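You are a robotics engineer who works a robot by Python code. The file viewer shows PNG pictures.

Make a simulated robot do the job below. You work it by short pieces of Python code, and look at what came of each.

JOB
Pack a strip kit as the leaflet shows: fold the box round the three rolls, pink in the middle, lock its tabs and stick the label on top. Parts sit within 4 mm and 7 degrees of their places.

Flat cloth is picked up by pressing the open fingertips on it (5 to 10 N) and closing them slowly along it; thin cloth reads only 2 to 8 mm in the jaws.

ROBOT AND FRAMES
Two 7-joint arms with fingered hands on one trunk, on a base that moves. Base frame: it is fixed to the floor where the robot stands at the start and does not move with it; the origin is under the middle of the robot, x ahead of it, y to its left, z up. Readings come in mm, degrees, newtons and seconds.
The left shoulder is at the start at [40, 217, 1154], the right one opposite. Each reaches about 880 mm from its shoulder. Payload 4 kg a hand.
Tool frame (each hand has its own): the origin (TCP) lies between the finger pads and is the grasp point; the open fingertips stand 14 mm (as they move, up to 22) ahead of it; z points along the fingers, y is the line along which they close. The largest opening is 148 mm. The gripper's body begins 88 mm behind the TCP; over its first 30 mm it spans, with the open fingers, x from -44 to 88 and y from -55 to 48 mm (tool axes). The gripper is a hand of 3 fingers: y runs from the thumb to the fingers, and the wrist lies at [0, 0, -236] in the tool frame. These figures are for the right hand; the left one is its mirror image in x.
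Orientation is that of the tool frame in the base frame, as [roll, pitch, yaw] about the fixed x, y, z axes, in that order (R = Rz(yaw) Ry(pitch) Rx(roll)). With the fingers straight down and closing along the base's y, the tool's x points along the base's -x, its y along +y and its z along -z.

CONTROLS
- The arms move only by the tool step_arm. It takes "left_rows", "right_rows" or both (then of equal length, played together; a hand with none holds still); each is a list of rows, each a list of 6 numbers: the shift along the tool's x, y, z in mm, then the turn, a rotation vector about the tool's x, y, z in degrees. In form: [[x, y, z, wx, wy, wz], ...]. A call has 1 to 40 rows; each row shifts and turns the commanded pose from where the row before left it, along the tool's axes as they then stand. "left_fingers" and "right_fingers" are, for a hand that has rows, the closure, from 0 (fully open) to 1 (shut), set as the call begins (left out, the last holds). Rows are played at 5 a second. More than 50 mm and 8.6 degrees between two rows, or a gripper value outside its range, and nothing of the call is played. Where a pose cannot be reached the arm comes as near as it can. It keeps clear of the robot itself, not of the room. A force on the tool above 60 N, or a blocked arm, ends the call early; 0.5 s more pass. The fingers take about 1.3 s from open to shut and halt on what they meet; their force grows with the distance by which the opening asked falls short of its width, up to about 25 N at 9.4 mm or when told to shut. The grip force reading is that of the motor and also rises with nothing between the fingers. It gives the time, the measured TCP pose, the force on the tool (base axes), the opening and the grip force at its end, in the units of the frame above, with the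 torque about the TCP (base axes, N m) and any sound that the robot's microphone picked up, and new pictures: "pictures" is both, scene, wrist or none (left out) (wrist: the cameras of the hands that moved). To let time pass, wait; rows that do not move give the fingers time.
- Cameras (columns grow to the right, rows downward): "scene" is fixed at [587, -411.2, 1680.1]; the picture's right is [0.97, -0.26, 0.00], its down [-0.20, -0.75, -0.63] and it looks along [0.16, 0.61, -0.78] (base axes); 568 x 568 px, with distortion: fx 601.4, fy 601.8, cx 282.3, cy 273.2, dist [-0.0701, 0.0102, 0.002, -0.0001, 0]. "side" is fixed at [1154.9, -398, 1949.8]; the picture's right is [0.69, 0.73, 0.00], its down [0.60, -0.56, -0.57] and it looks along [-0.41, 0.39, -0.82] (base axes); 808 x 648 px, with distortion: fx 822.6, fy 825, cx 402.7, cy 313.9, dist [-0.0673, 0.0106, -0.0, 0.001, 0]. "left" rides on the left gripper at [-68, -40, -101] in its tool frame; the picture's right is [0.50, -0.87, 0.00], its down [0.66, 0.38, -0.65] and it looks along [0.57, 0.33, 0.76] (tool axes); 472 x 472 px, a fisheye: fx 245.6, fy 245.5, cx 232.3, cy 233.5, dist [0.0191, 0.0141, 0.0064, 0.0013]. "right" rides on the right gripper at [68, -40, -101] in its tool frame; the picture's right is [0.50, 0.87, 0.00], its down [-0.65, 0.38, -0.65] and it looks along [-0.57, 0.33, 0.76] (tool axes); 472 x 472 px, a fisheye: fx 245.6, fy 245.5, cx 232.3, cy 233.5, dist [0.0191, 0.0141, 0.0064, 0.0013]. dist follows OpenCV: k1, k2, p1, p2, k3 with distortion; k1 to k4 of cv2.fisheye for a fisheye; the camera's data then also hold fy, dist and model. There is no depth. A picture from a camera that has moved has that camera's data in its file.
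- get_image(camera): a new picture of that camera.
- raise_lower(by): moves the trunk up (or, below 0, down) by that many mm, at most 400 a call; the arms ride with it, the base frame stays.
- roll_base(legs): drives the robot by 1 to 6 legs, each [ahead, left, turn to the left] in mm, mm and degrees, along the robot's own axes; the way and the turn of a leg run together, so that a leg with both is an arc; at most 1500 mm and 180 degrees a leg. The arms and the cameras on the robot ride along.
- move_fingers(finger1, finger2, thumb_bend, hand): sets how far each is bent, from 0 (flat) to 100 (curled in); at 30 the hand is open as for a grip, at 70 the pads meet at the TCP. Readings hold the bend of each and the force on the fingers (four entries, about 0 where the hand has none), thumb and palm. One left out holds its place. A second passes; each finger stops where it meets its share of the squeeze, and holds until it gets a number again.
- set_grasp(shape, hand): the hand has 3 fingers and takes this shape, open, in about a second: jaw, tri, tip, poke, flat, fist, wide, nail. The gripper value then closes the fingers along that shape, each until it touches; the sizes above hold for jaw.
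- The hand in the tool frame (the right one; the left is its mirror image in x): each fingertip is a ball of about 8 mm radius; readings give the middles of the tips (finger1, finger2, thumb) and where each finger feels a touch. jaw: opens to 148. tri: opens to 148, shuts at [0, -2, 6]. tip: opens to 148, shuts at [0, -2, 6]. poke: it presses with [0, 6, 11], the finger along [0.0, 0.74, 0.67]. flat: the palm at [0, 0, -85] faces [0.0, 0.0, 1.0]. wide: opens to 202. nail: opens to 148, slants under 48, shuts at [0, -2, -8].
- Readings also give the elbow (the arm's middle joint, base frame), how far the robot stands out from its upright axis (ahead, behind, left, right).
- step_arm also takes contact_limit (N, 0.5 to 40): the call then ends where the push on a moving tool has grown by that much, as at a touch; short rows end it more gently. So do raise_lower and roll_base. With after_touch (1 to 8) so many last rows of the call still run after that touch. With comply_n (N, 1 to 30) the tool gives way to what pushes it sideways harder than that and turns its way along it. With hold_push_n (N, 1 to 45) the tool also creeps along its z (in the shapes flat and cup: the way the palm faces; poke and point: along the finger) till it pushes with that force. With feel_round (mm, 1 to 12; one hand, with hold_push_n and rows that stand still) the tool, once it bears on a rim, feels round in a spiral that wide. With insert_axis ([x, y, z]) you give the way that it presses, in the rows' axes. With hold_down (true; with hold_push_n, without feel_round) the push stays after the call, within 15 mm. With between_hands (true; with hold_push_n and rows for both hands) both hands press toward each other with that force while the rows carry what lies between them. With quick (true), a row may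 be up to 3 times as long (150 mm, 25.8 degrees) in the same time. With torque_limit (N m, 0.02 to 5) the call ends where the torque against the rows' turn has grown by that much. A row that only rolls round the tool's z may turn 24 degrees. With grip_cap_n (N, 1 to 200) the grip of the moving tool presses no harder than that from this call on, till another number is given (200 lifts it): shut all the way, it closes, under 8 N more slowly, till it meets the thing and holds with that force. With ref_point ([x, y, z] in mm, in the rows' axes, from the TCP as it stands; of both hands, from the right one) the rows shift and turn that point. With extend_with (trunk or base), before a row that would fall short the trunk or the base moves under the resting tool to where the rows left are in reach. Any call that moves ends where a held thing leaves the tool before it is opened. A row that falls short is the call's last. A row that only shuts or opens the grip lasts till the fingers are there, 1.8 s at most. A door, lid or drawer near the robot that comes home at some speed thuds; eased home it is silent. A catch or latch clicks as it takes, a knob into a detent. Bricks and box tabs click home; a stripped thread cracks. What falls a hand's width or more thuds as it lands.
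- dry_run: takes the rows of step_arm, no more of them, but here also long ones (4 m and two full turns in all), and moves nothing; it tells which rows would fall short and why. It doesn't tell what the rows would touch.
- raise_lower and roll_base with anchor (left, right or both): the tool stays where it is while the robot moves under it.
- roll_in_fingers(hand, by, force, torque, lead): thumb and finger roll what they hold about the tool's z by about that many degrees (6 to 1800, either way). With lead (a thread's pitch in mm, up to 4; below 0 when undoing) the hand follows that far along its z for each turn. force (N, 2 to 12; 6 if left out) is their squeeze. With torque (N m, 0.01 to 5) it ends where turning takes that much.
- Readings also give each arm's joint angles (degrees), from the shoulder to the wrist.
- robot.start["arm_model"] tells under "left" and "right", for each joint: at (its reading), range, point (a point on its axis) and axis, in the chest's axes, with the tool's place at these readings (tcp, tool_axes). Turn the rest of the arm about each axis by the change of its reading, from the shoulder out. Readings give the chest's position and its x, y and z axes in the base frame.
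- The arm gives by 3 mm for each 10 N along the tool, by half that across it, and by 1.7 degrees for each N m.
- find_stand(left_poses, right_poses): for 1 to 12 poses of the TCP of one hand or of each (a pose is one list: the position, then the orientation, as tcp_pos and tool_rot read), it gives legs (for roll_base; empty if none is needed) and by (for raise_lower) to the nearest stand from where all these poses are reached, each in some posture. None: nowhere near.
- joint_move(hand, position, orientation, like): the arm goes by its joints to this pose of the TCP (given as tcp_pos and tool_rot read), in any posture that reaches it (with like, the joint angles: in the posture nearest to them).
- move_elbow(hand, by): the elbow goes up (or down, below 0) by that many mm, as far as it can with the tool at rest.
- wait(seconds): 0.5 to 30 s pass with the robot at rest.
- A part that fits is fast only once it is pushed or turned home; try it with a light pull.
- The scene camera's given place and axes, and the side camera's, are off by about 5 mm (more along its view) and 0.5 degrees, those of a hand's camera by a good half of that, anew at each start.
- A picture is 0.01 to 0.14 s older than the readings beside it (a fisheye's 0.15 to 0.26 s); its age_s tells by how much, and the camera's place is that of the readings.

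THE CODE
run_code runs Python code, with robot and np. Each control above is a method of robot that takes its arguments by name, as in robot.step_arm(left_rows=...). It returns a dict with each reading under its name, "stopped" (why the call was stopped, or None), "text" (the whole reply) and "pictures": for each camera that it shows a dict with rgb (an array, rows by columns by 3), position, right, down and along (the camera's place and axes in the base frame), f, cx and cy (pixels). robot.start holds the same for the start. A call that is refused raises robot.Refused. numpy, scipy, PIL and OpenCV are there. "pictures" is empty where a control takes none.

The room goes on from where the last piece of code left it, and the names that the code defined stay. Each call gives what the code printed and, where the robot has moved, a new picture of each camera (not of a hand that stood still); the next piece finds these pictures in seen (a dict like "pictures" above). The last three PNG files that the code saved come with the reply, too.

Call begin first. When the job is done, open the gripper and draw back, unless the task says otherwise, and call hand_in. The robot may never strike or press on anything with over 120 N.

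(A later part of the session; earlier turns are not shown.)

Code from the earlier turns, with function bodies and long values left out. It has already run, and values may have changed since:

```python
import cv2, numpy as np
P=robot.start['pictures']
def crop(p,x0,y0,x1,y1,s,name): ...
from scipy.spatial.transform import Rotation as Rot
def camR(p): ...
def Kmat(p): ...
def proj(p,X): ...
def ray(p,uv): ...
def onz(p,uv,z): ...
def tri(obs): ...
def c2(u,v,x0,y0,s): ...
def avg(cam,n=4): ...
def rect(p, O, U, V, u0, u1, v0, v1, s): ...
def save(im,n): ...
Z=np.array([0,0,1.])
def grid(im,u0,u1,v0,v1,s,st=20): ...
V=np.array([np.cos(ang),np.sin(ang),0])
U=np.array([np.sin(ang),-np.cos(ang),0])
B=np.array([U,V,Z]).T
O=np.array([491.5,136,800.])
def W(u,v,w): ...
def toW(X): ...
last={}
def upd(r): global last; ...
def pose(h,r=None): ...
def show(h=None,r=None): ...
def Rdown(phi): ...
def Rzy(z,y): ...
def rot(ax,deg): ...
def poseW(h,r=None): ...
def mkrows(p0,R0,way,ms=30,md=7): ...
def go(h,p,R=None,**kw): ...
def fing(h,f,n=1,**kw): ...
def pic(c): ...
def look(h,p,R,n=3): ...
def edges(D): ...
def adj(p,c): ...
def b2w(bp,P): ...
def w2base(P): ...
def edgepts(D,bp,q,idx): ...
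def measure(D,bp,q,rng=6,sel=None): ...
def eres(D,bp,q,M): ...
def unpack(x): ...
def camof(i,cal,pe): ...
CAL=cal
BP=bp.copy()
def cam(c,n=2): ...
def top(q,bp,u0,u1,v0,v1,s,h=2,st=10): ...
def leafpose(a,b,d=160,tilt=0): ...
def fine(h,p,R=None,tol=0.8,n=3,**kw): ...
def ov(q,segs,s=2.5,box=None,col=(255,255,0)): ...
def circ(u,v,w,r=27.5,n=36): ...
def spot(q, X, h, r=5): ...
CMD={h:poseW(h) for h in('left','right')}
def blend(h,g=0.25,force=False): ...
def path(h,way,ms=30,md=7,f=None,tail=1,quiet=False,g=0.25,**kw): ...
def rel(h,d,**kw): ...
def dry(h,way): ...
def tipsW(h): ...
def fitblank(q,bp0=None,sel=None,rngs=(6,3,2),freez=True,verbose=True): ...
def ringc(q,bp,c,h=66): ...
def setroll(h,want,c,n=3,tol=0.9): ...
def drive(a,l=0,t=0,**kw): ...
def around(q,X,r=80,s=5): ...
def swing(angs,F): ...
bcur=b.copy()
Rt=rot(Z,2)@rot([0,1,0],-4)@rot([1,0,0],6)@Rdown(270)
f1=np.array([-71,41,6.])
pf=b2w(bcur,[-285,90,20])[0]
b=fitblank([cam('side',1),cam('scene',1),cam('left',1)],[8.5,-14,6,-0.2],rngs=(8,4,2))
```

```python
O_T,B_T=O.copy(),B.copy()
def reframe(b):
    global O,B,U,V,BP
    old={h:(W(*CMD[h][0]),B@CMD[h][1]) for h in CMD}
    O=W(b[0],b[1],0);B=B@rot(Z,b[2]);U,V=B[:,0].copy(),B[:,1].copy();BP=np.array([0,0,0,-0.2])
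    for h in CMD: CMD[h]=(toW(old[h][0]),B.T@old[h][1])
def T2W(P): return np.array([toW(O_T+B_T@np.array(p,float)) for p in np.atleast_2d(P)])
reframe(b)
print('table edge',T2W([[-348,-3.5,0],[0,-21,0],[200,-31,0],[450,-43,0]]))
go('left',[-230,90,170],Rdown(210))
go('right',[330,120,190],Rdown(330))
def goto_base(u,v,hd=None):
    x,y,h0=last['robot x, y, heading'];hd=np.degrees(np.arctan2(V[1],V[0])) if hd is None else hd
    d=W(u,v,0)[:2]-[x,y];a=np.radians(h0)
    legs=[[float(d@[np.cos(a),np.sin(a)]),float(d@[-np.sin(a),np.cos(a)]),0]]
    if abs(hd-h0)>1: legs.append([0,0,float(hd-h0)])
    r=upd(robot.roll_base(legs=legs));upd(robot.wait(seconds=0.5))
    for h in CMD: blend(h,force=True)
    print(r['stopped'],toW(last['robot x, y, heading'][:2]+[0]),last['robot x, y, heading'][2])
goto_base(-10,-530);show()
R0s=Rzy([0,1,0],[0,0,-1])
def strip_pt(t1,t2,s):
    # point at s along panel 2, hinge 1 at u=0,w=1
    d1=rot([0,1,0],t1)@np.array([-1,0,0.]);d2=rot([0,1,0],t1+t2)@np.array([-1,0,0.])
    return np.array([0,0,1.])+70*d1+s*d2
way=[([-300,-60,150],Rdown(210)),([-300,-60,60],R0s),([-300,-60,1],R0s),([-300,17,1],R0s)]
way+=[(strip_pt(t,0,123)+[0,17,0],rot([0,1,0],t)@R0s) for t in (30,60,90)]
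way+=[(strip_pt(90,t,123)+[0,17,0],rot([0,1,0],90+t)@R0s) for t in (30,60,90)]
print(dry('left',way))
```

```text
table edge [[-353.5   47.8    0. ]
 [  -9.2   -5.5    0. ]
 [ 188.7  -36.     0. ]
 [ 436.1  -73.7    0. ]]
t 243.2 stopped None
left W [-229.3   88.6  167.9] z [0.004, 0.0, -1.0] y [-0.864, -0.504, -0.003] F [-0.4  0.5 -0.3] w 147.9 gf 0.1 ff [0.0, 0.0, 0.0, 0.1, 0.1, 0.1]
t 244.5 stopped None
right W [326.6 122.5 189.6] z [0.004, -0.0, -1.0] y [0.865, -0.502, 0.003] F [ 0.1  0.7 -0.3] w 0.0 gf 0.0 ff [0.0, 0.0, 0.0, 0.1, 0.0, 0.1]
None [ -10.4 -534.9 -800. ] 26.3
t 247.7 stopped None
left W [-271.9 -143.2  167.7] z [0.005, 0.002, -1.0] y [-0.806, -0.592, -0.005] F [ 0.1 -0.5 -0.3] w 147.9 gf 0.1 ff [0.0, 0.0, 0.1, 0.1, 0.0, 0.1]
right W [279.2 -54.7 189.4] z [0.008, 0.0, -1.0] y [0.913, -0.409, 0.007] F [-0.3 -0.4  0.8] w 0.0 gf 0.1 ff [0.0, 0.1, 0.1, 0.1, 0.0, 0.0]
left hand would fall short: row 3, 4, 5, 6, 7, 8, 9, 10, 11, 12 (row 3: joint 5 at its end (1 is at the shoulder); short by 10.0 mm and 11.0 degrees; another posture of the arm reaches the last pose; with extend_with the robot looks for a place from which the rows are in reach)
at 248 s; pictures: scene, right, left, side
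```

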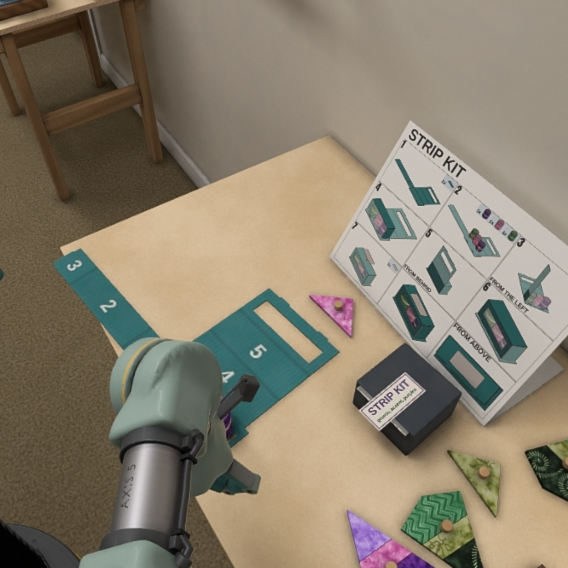

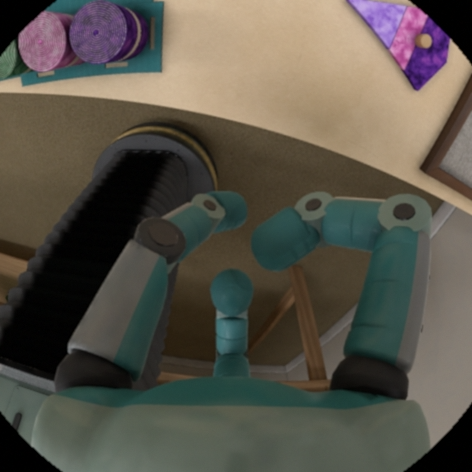

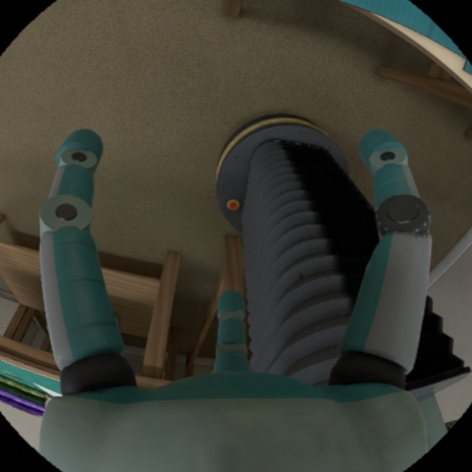

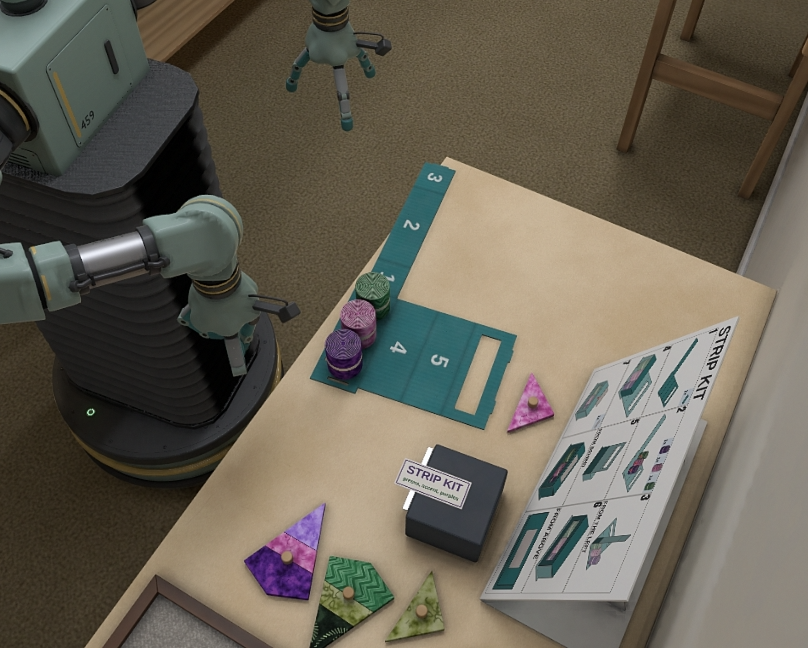

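```python
AM=robot.start['arm_model']
def rodr(a,t):
    K=np.array([[0,-a[2],a[1]],[a[2],0,-a[0]],[-a[1],a[0],0]]);return np.eye(3)+np.sin(t)*K+(1-np.cos(t))*K@K
AMn={h:dict(at=np.array(m['at']),rng=np.array(m['range']),pt=np.array(m['point']),ax=np.array(m['axis'])/np.linalg.norm(m['axis'],axis=1)[:,None],tcp=np.array(m['tcp']),R=Rot.from_matrix(np.array(m['tool_axes']).T).as_matrix()) for h,m in AM.items()}
def chest(dz=0,dxy=(0,0)):
    Rc=np.array(last['chest axes']).T
    return toW(last['chest position'])+np.array([dxy[0],dxy[1],dz]),B.T@Rc
def fk(h,q,ch):
    m=AMn[h];R=np.eye(3);t=np.zeros(3);pts=[];axs=[]
    for i in range(7):
        pts.append(R@m['pt'][i]+t);axs.append(R@m['ax'][i])
        Ri=rodr(m['ax'][i],np.radians(q[i]-m['at'][i]));t=t+R@(m['pt'][i]-Ri@m['pt'][i]);R=R@Ri
    pc,Rc=ch
    return pc+Rc@(R@m['tcp']+t),Rc@R@m['R'],np.array(pts)@Rc.T+pc,np.array(axs)@Rc.T
def ik(h,p,R,q0,ch,it=60,null=0.05):
    m=AMn[h];q=np.array(q0,float);mid=m['rng'].mean(1);half=(m['rng'][:,1]-m['rng'][:,0])/2
    for k in range(it):
        pp,RR,pts,axs=fk(h,q,ch)
        e=np.r_[p-pp,200*Rot.from_matrix(R@RR.T).as_rotvec()]
        J=np.vstack([np.cross(axs,pp-pts).T,200*axs.T])
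        Jp=J.T@np.linalg.inv(J@J.T+25*np.eye(6));dq=np.degrees(Jp@e)
        if k<it-12: dq+=(np.eye(7)-Jp@J)@(-((q-mid)/half)**5*100*null)
        dq*=min(1,15/max(np.abs(dq).max(),1e-9));q=np.clip(q+dq,m['rng'][:,0],m['rng'][:,1])
    return q,np.linalg.norm(e)
def marg(h,q): r_=AMn[h]['rng'];return min((q-r_[:,0]).min(),(r_[:,1]-q).min())
for h in ('left','right'):
    pp,RR,pts,_=fk(h,last[h+'_joint angles'],chest());print(pp,poseW(h)[0],np.degrees(Rot.from_matrix(RR.T@poseW(h)[1]).magnitude()))
def families(h,way,ch,n=25,seed=0):
    rs=np.random.RandomState(seed);out=[]
    for k in range(n):
        r_=AMn[h]['rng'];q,e=ik(h,np.array(way[0][0],float),way[0][1],r_[:,0]+rs.uniform(.15,.85,7)*(r_[:,1]-r_[:,0]),ch,80)
        if e>1: continue
        if any(np.abs(q-o[1][0]).max()<25 for o in out): continue
        Q=[q];ok=True
        for p,R in way[1:]:
            q,e=ik(h,np.array(p,float),R,q,ch,30);Q.append(q)
            if e>1: ok=False
        out.append((min(marg(h,q) for q in Q) if ok else -1,np.array(Q)))
    return sorted(out,key=lambda o:-o[0])
arc=[([-300,-60,1],R0s),([-300,17,1],R0s)]+[(strip_pt(t,0,123)+[0,17,0],rot([0,1,0],t)@R0s) for t in (15,30,45,60,75,90)]+[(strip_pt(90,t,123)+[0,17,0],rot([0,1,0],90+t)@R0s) for t in (15,30,45,60,75,90)]
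for dz in (0,-120):
    F=families('left',arc,chest(dz))
    for m_,Q in F[:4]: print(dz,round(m_,1),Q[0],Q[7],Q[-1],'elb',fk('left',Q[0],chest(dz))[2][3],fk('left',Q[-1],chest(dz))[2][3])
print(last['left_joint angles'])
```

```text
[-270.6 -147.1  171.4] [-271.9 -143.2  167.7] 0.3356374343138693
[281.  -58.8 192.1] [279.2 -54.7 189.4] 0.3413577976372649
0 15.1 [ 10.9  53.9 -65.  111.6  90.4  72.7  95.4] [ 36.7   7.9 -65.1 117.4 104.1 102.2 -61.8] [  33.    -7.9  -75.7   81.4   94.    92.9 -124.6] elb [-504.2 -436.3  130. ] [-146.2 -293.1   64.2]
0 15.0 [-17.9  15.9  -0.9 111.6 125.    8.4  65.5] [ 31.6   5.2 -59.3 117.4 105.1  95.3 -63.9] [  32.5   -8.   -75.    81.4   93.7   92.1 -124.7] elb [-325.1 -573.5   16.6] [-145.5 -295.5   62.7]
0 -1 [ -15.5   -1.9   16.4  111.7 -113.4   19.8  -73.1] [  -4.4  -23.    -4.1  124.  -164.    41.6 -150.4] [  -7.   -23.    -3.7   93.6 -164.    -0.4 -172. ] elb [-221.9 -564.     0.4] [ -81.  -505.5   23.3]
0 -1 [ -17.9   17.2   -2.2  111.7  -56.3  -10.  -103.1] [  57.5   12.8  -88.4  117.4   12.2 -126.9 -144.1] [  79.3  -23.  -140.8   81.4   59.5 -132.1 -172. ] elb [-332.5 -572.6   18.7] [ -64.5 -175.8  276.1]
-120 8.0 [ -5.1  51.4 -29.8 133.4 117.9  58.7  67.7] [ 48.9   1.9 -57.8 125.  105.7 120.3 -85.2] [  44.8   -8.2  -75.6   97.1   98.9  110.2 -146.5] elb [-501.5 -489.3   -0.3] [-144.3 -237.3   -8.3]
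-120 8.0 [ 16.6  63.1 -61.2 133.4 106.3  77.8  77.3] [ 51.    3.1 -59.9 125.  105.4 122.9 -84. ] [  44.9   -8.1  -75.7   97.1   98.9  110.3 -146.5] elb [-539.  -426.    64.1] [-144.4 -237.    -8. ]
-120 0.0 [ 32.2  65.5 -80.8 133.4 -27.1 -86.7 -49.6] [  73.2   10.8  -82.5  125.    41.4 -145.  -135.8] [  96.5  -20.4 -130.1   97.1   71.6 -138.  -172. ] elb [-545.  -394.5   92. ] [ -75.3 -160.3  258.8]
-120 0.0 [  2.2  57.4 -41.5 133.4 -31.2 -67.  -70.7] [  71.8   10.6  -81.1  125.    39.5 -144.  -138.4] [  96.5  -20.4 -130.1   97.1   71.6 -138.  -172. ] elb [-522.1 -463.1   27.9] [ -75.4 -160.3  258.8]
[98.7, 58.1, -91.3, 126.5, -119.5, 112.0, -21.7]
at 248 s; pictures: none, as the robot has not moved
```

```python
s0=adj(P['side'],CAL['side'])
print('leg',toW(onz(s0,(66,316),0)))
for du in (100,160):
    ch=chest(0,(du,0))
    F=families('left',arc,ch,n=12)
    for m_,Q in F[:1]: print(du,round(m_,1),Q[0],Q[7],Q[-1],'elb',fk('left',Q[0],ch)[2][3],fk('left',Q[7],ch)[2][3],fk('left',Q[-1],ch)[2][3])
save(np.hstack([cv2.resize(P['side']['rgb'][:450,:400],None,fx=2,fy=2),cv2.resize(seen['side']['rgb'][:450,:400],None,fx=2,fy=2)]),'a.png')
```

```text
leg [ -143.1 -1004.7  -800. ]
100 13.6 [ 12.5  65.1 -67.8 104.6  86.1  69.8 116.1] [ 41.6  26.8 -69.1 127.9 110.9 104.3 -53.2] [  32.     7.7  -74.8   98.4   97.3   93.1 -126.6] elb [-444.8 -444.1  188.4] [-264.5 -260.9  114.5] [-145.6 -293.7   54.2]
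160 11.9 [ 14.   69.7 -70.1  97.7  81.9  68.3 129.4] [ 44.8  38.6 -72.3 131.6 115.8 100.9 -43.5] [  33.6   17.5  -76.8  105.7   99.7   94.3 -124.3] elb [-397.9 -446.9  214.7] [-270.6 -273.9  151.9] [-146.9 -290.8   66.6]
at 248 s; pictures: a.png
```

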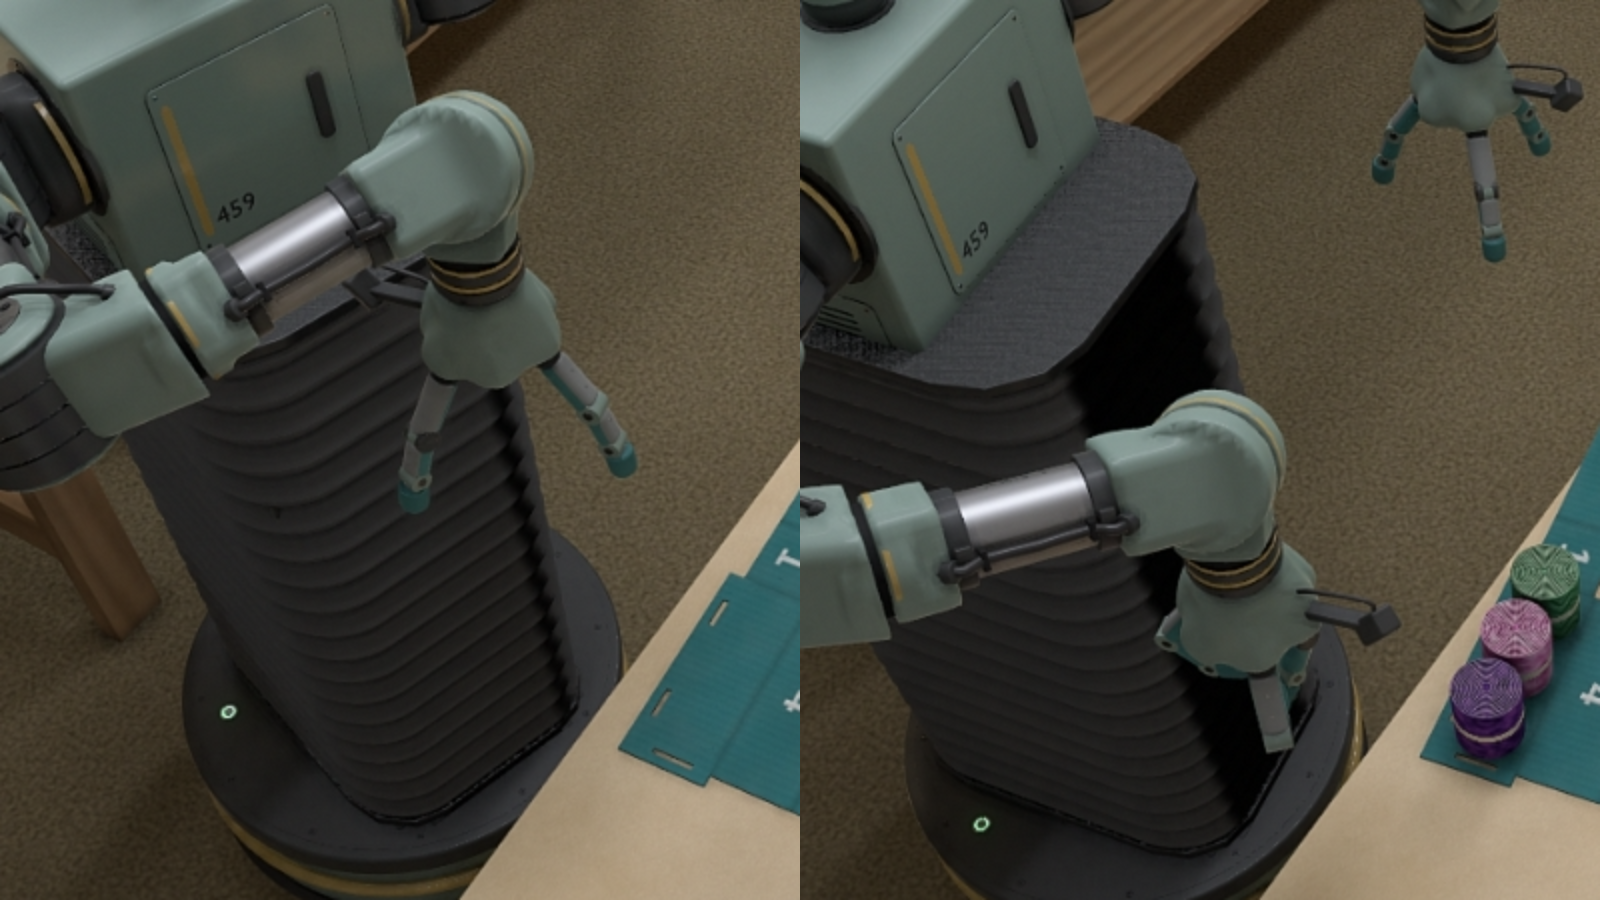

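```python
ims=[]
for h in('left','right'):
    q=cam(h,1);ims.append(grid(rect(q,W(0,0,-800),U,V,-800,800,-1400,100,0.5),-800,800,-1400,100,0.5,100))
save(np.hstack(ims),'a.png')
```

```text
at 248 s; pictures: a.png
```

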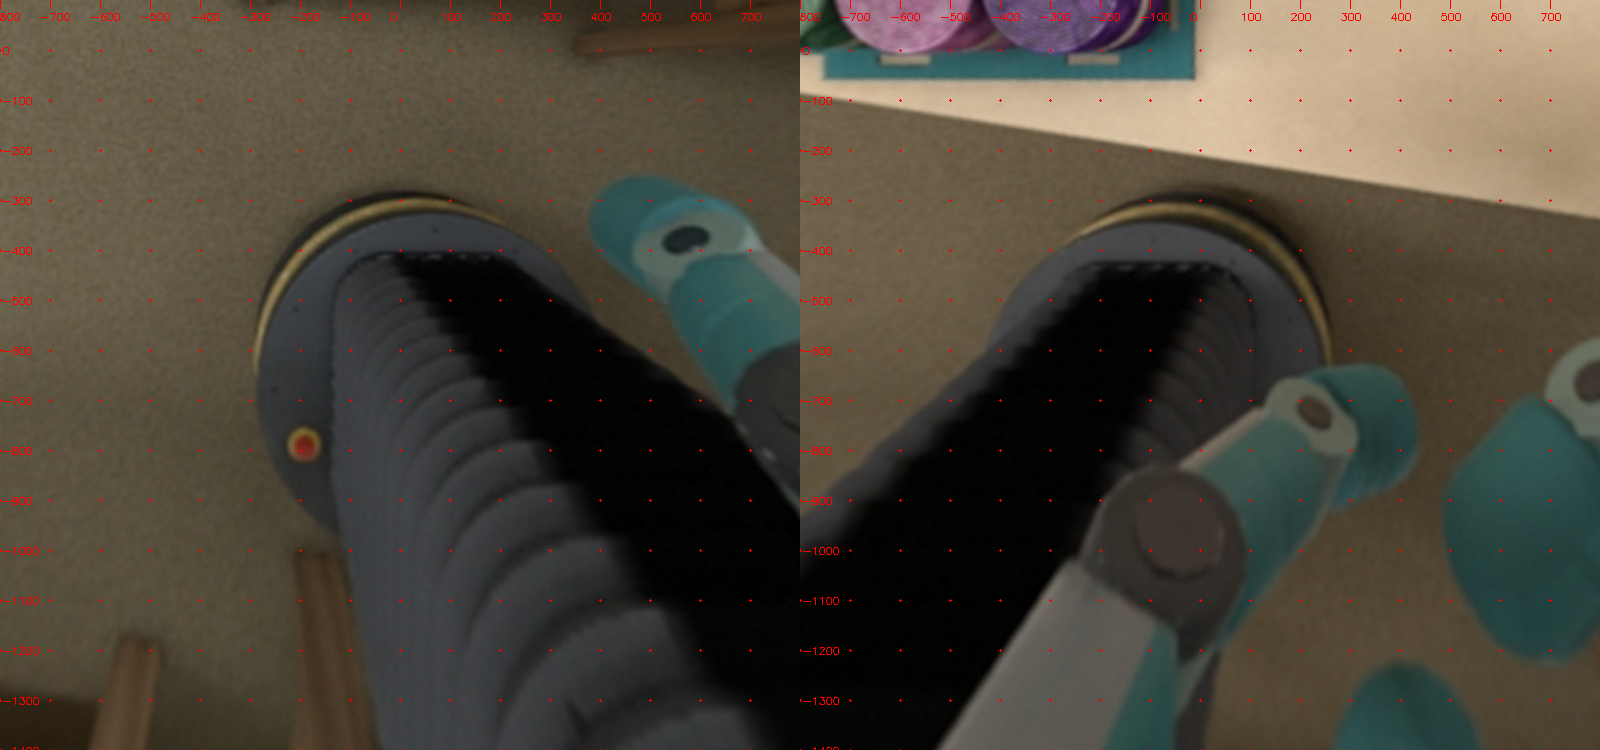

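```python
goto_base(120,-542)
go('left',[-330,-120,220],Rdown(210))
def jmove(h,p,R,like):
    e=Rot.from_matrix(B@R).as_euler('xyz',degrees=True)
    r=upd(robot.joint_move(hand=h,position=list(map(float,W(*p))),orientation=list(map(float,e)),like=list(map(float,like))))
    CMD[h]=(np.array(p,float),R);blend(h);show(h);print(last[h+'_joint angles'])
pj=np.array([-330,-80,150.])
qj,e=ik('left',pj,R0s,[12.5,65.1,-67.8,104.6,86.1,69.8,116.1],chest());print(qj,e)
jmove('left',pj,R0s,qj)
print(dry('left',arc))
```

```text
None [ 116.6 -540.6 -800. ] 26.3
t 252.2 stopped None
left W [-329.  -120.   217.4] z [-0.002, -0.001, -1.0] y [-0.865, -0.501, 0.002] F [ 0.  -0.1  1.1] w 147.9 gf 0.0 ff [0.0, 0.1, 0.0, 0.0, 0.0, 0.0]
[ 14.1  89.  -62.3 124.1  98.8  66.5 118.5] 1.6944755552937955e-13
t 258.1 stopped None
left W [-329.4  -79.7  149.4] z [0.0, 1.0, -0.002] y [0.003, -0.002, -1.0] F [-0.3 -0.1 -0.2] w 147.9 gf 0.2 ff [0.1, 0.0, 0.1, 0.0, 0.0, 0.0]
[52.8, 90.2, -100.8, 125.5, 98.9, 66.9, 118.3]
every row is in reach
at 258 s; pictures: scene, right, left, side
```

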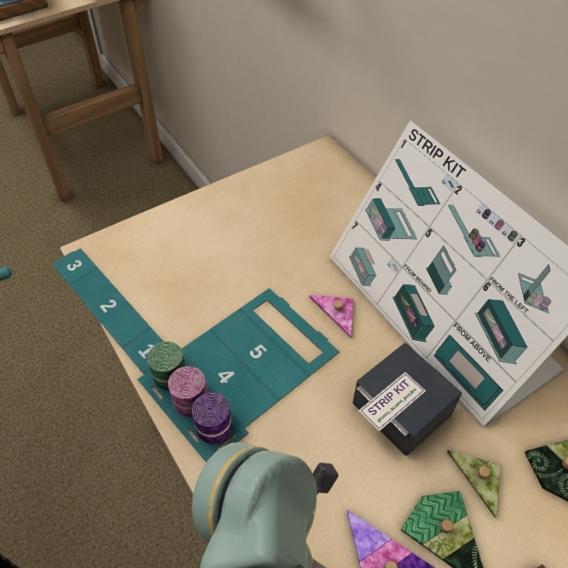

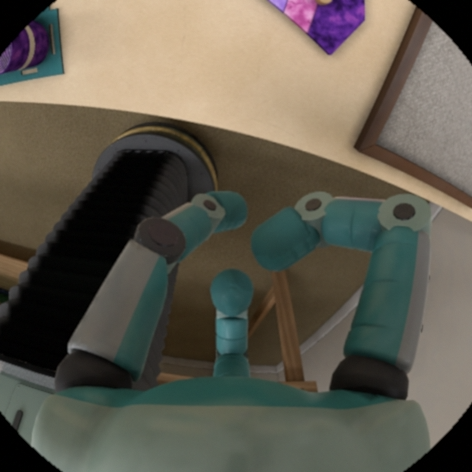

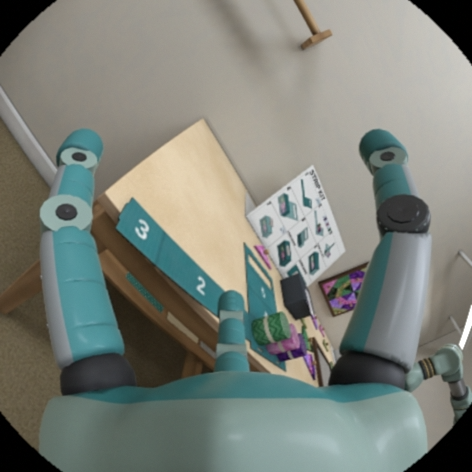

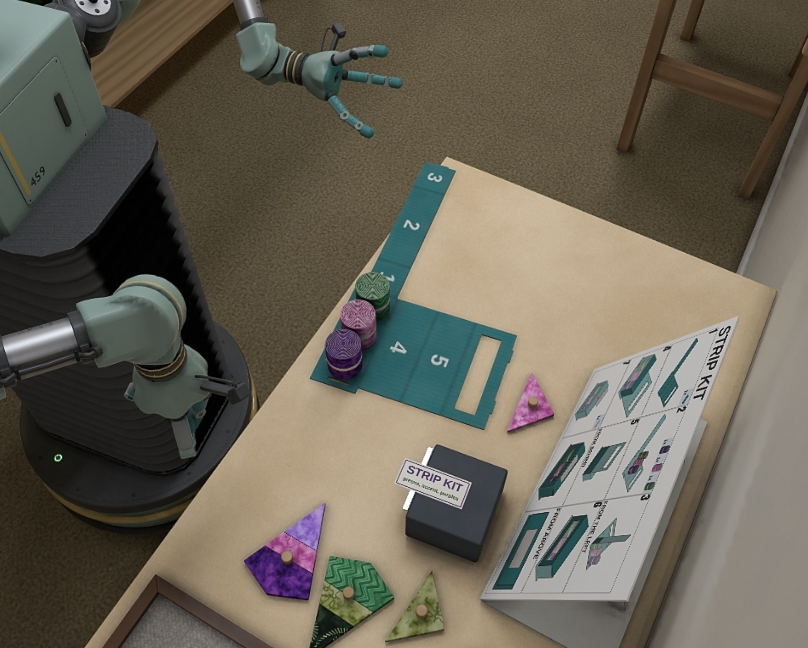

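```python
def front(q,v,u0,u1,w0,w1,s,st=10):
    return grid(rect(q,W(0,v,0),U,Z,u0,u1,w0,w1,s),u0,u1,w0,w1,s,st)
fing('left',0.84,n=2,grip_cap_n=200);print(last['left_fingertips'])
path('left',[([-295,-60,100],R0s),([-295,-35,-3],R0s)],ms=20)
upd(robot.wait(seconds=0.6));q=cam('left');print(tipsW('left'))
save(front(q,13.3,-400,-150,-60,70,5),'a.png')
```

```text
[[-16.1, 9.1, 4.1], [15.4, 8.8, 4.7], [0.0, -20.5, 6.2]]
t 263.5 stopped None
left W [-296.4  -35.    -3.2] z [0.0, 1.0, 0.0] y [0.003, -0.0, -1.0] F [ 0.5 -0.4 -0.6] w 23.2 gf 0.1 ff [0.0, 0.0, 0.0, 0.0, 0.0, 0.0]
[[-313.4  -28.9  -12.1]
 [-279.9  -29.7  -13.2]
 [-296.4  -28.9   17.7]]
at 264 s; pictures: scene, left, side, a.png
```

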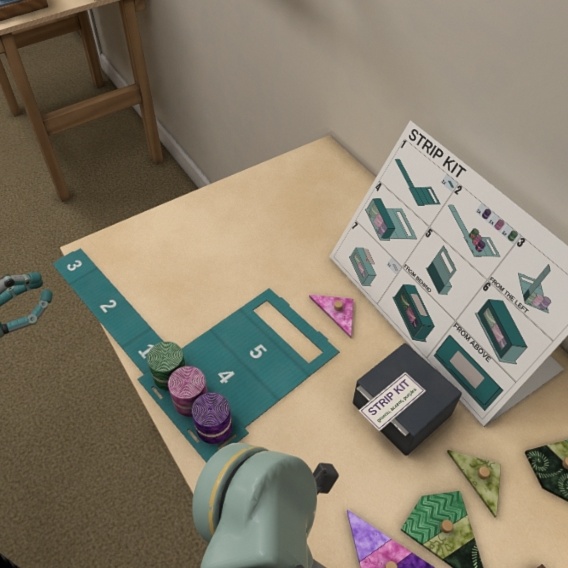

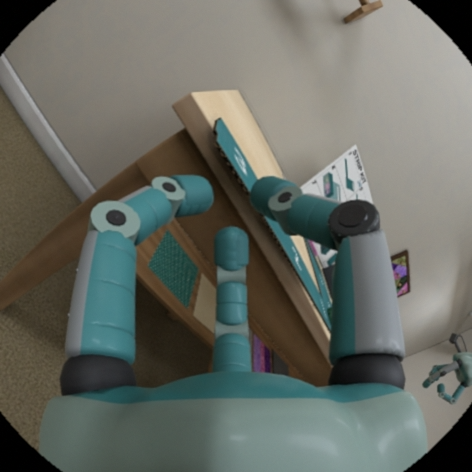

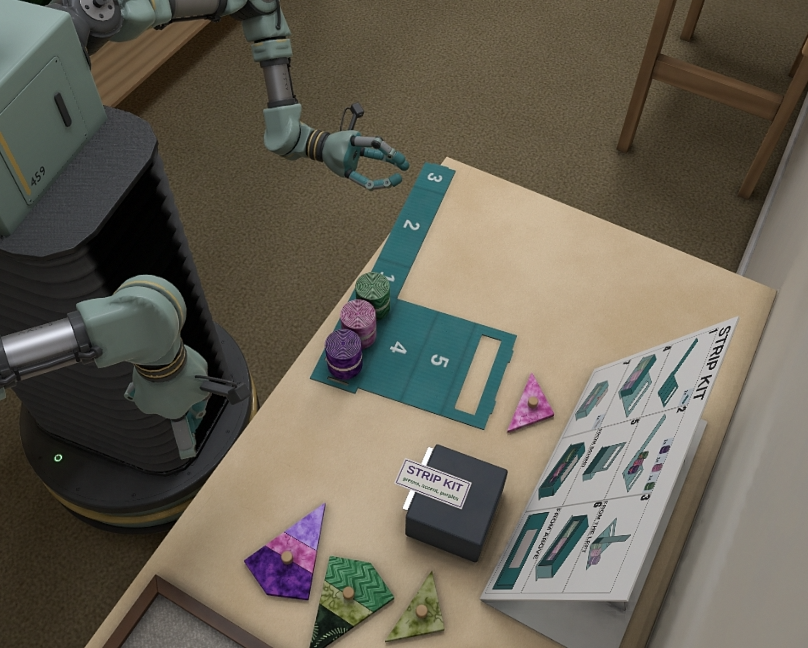

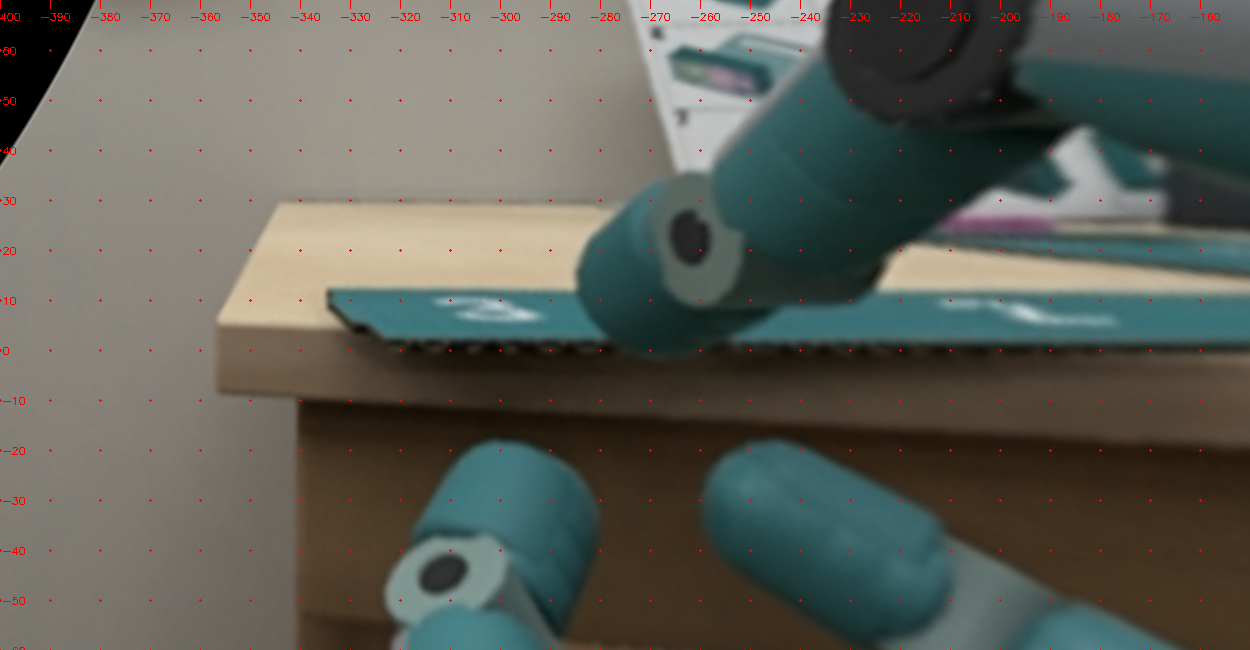

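```python
go('left',[-293,15,-3],R0s,ms=5,contact_limit=2);print(tipsW('left'))
HA=np.array([0,0,1.])
def forkpose(t,r,v,off=0):
    Rr=rot([0,1,0],t);return HA+Rr@np.array([-r,0,off])+np.array([0,v,0]),Rr@R0s
path('left',[forkpose(t,293,15,-2) for t in (2,4,6,8)],ms=4)
upd(robot.wait(seconds=1));print(last['left_mean force'],last['left_finger forces'],last.get('left_touch'));q=cam('left')
save(front(q,13.3,-350,220,-30,120,2.6),'a.png')
```

```text
t 266.7 stopped None
left W [-291.9   13.5   -3.4] z [0.0, 1.0, -0.002] y [0.003, -0.002, -1.0] F [-0.3 -0.2 -0.7] w 23.2 gf 0.0 ff [0.0, 0.0, 0.1, 0.1, 0.1, 0.1]
[[-308.9   19.7  -12.7]
 [-275.4   19.   -13.8]
 [-291.9   19.8   17.1]]
t 269.6 stopped None
left W [-290.9   14.8   38.6] z [0.0, 1.0, -0.002] y [-0.137, -0.002, -0.991] F [-0.3 -0.2 -0.8] w 23.2 gf 0.0 ff [0.0, 0.2, 0.1, 0.1, 0.1, 0.1]
[-0.31, 0.21, -0.15] [0.0, 0.1, 0.0, 0.0, 0.0, 0.0] None
at 271 s; pictures: scene, left, side, a.png
```

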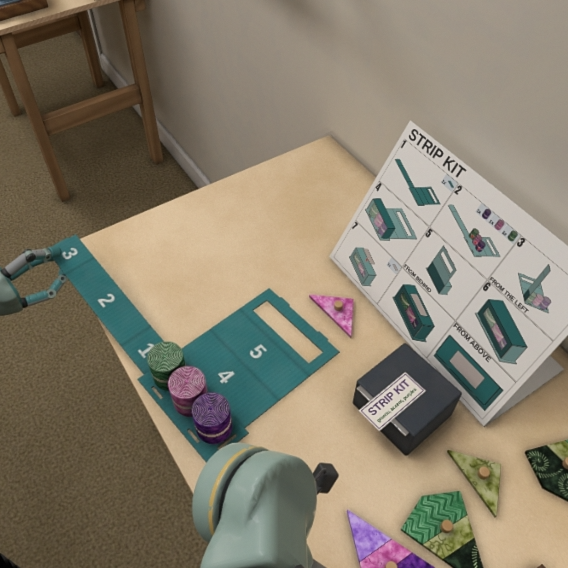

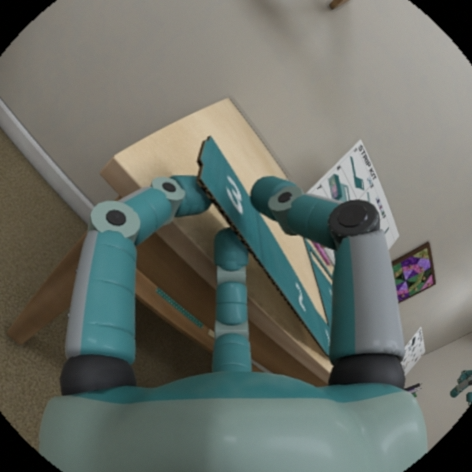

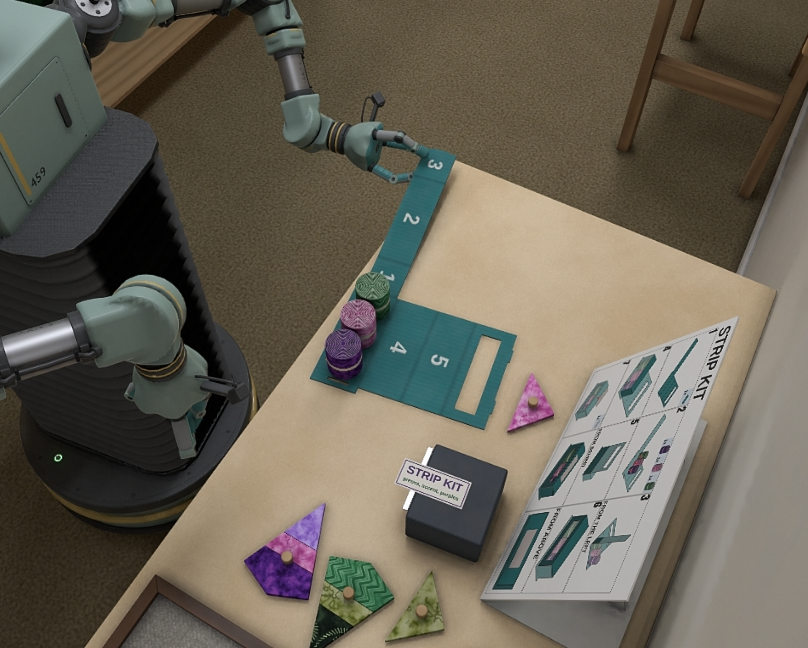

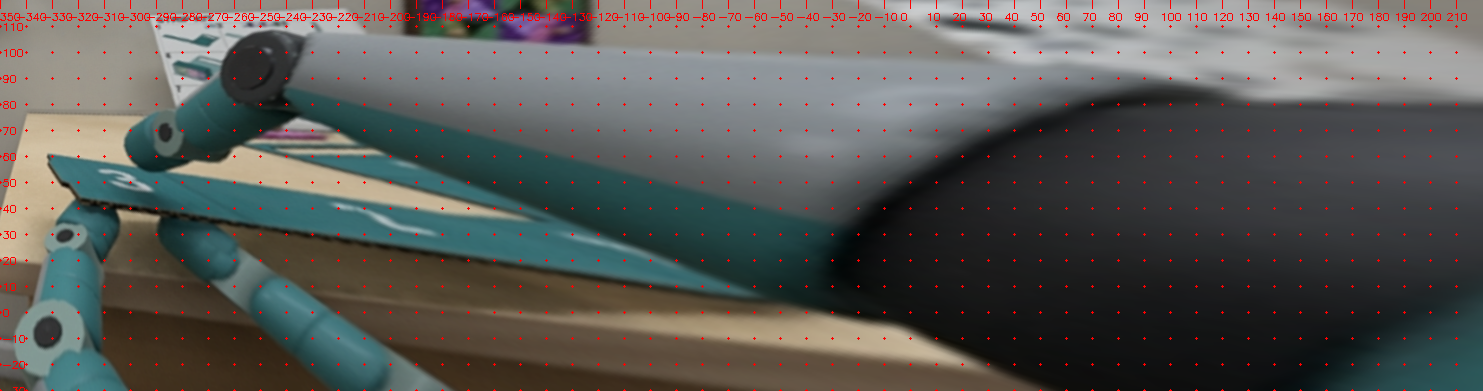

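```python
def chain(ths,Ls=(70,185,68)):
    P_=[HA.copy()];a=0
    for t,L in zip(ths,Ls):
        a+=t;P_.append(P_[-1]+L*(rot([0,1,0],a)@np.array([-1,0,0.])))
    return np.array(P_)
def line(a,b,st=4):
    a=np.array(a,float);b=np.array(b,float);n=max(2,int(np.linalg.norm(b-a)/st));return a+np.linspace(0,1,n)[:,None]*(b-a)
def stripsegs(ths,bp=None):
    P_=chain(ths);s=[]
    for v in (13.3,75.6):
        for i in range(3): s.append(line(P_[i]+[0,v,0],P_[i+1]+[0,v,0]))
    for i in range(4): s.append(line(P_[i]+[0,13.3,0],P_[i]+[0,75.6,0]))
    s+=[line([0,0,1],[196,0,1]),line([196,0,1],[196,79,1])]
    return s if bp is None else [b2w(bp,x) for x in s]
path('left',[forkpose(10,290,24,-2),forkpose(14,250,24,-2),forkpose(20,193,22,-2)]+[forkpose(t,193,20,-2) for t in (25,30,35,40,45,50)],ms=7)
upd(robot.wait(seconds=1));print(last['left_mean force'],last['left_finger forces'])
s_=cam('side');c_=cam('scene');fitblank([s_,c_],sel=[0,1,2,3,4,5,6,11,12,13,14])
sg=stripsegs((46,3,0))
save(np.hstack([ov(s_,sg,3,(270,60,500,420)),ov(c_,sg,3,(20,130,280,490))]),'a.png')
```

```text
t 278.3 stopped None
left W [-123.8   18.9  147.1] z [-0.002, 1.0, -0.002] y [-0.772, -0.003, -0.636] F [0.  0.9 0.6] w 24.4 gf 0.1 ff [0.0, 0.3, 0.1, 0.0, 0.0, 0.0]
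[-0.24, 0.58, -0.07] [0.0, 0.1, 0.0, 0.1, 0.1, 0.0]
blank [-0.53, 0.32, -0.11, -0.48] n [146, 152] rms 0.13
at 279 s; pictures: scene, left, side, a.png
```

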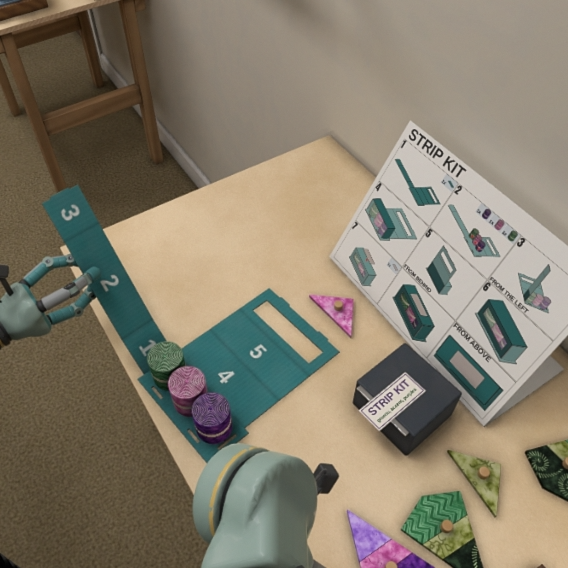

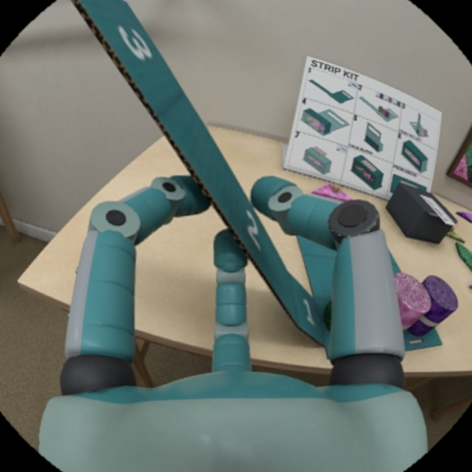

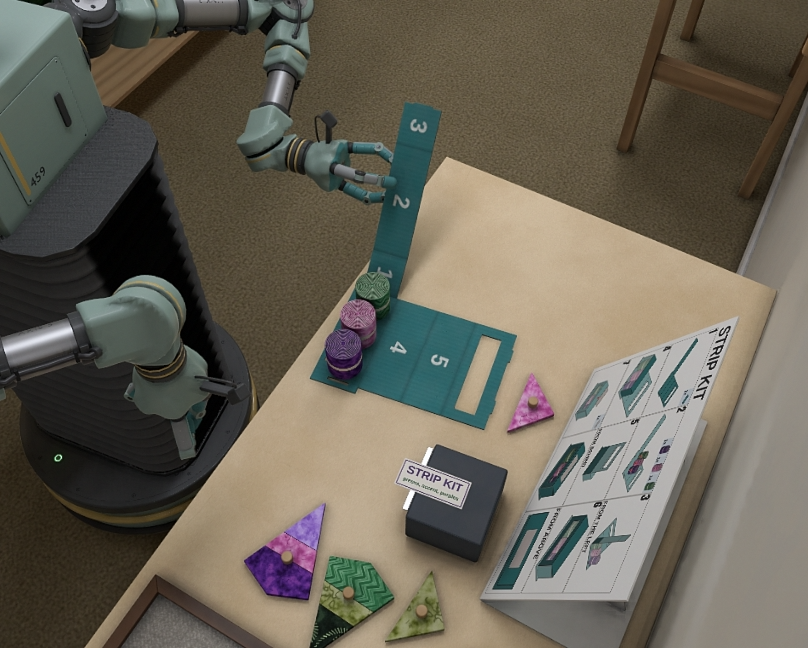

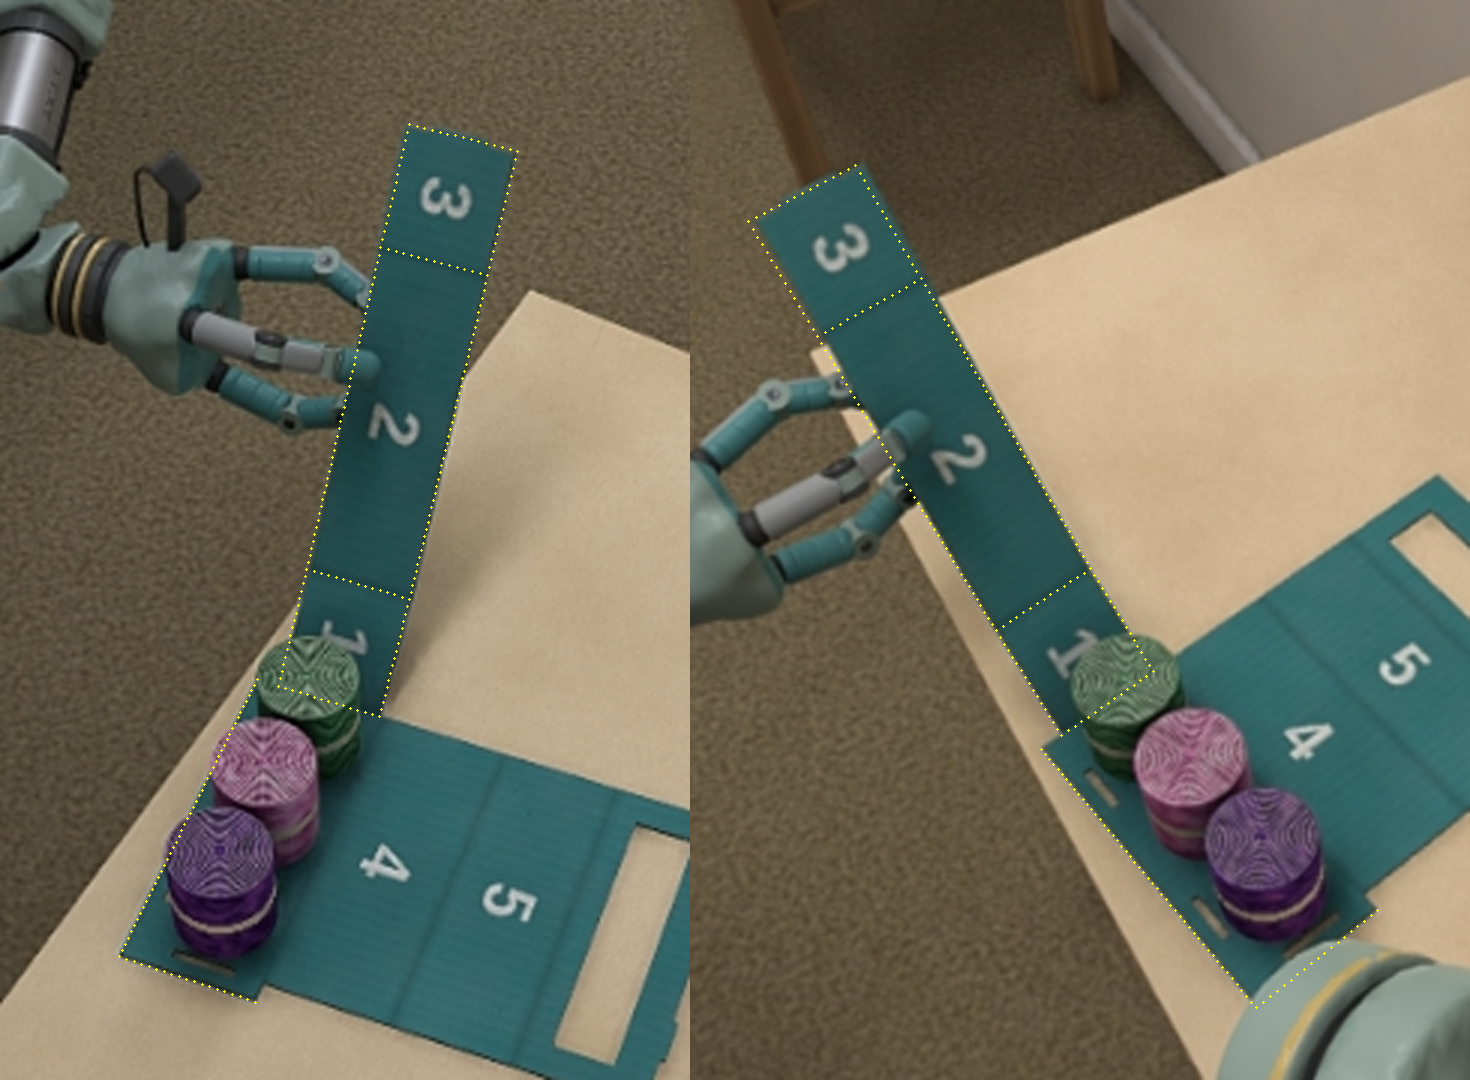

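```python
path('left',[forkpose(t,193,18,-2) for t in (55,60,65,70,75,80,85,89)],ms=6)
upd(robot.wait(seconds=1));print(last['left_mean force'],last['left_finger forces'])
BSEL=[0,1,2,3,4,5,6,11,12,13,14]
s_=cam('side');c_=cam('scene');b=fitblank([s_,c_],sel=BSEL);q=cam('left');bq=fitblank(q,sel=BSEL)
sg=stripsegs((85,4,0))
save(np.hstack([ov(s_,sg,3,(270,60,500,420)),ov(c_,sg,3,(20,130,280,490))]),'a.png')
save(front(q,13.3+bq[1],-100,220,-30,340,3),'b.png')
```

```text
t 285.2 stopped None
left W [ -3.6  17.1 192.2] z [0.004, 1.0, 0.006] y [-1.0, 0.004, -0.016] F [-0.7  0.2  1.4] w 24.4 gf 0.0 ff [0.0, 0.2, 0.0, 0.1, 0.0, 0.0]
[0.19, 0.23, 0.19] [0.1, 0.2, 0.0, 0.0, 0.0, 0.0]
blank [-0.51, 0.3, -0.11, -0.46] n [146, 153] rms 0.14
blank [0.09, -0.57, 0.34, 1.38] n [87] rms 0.32
at 286 s; pictures: scene, left, side, a.png, b.png
```

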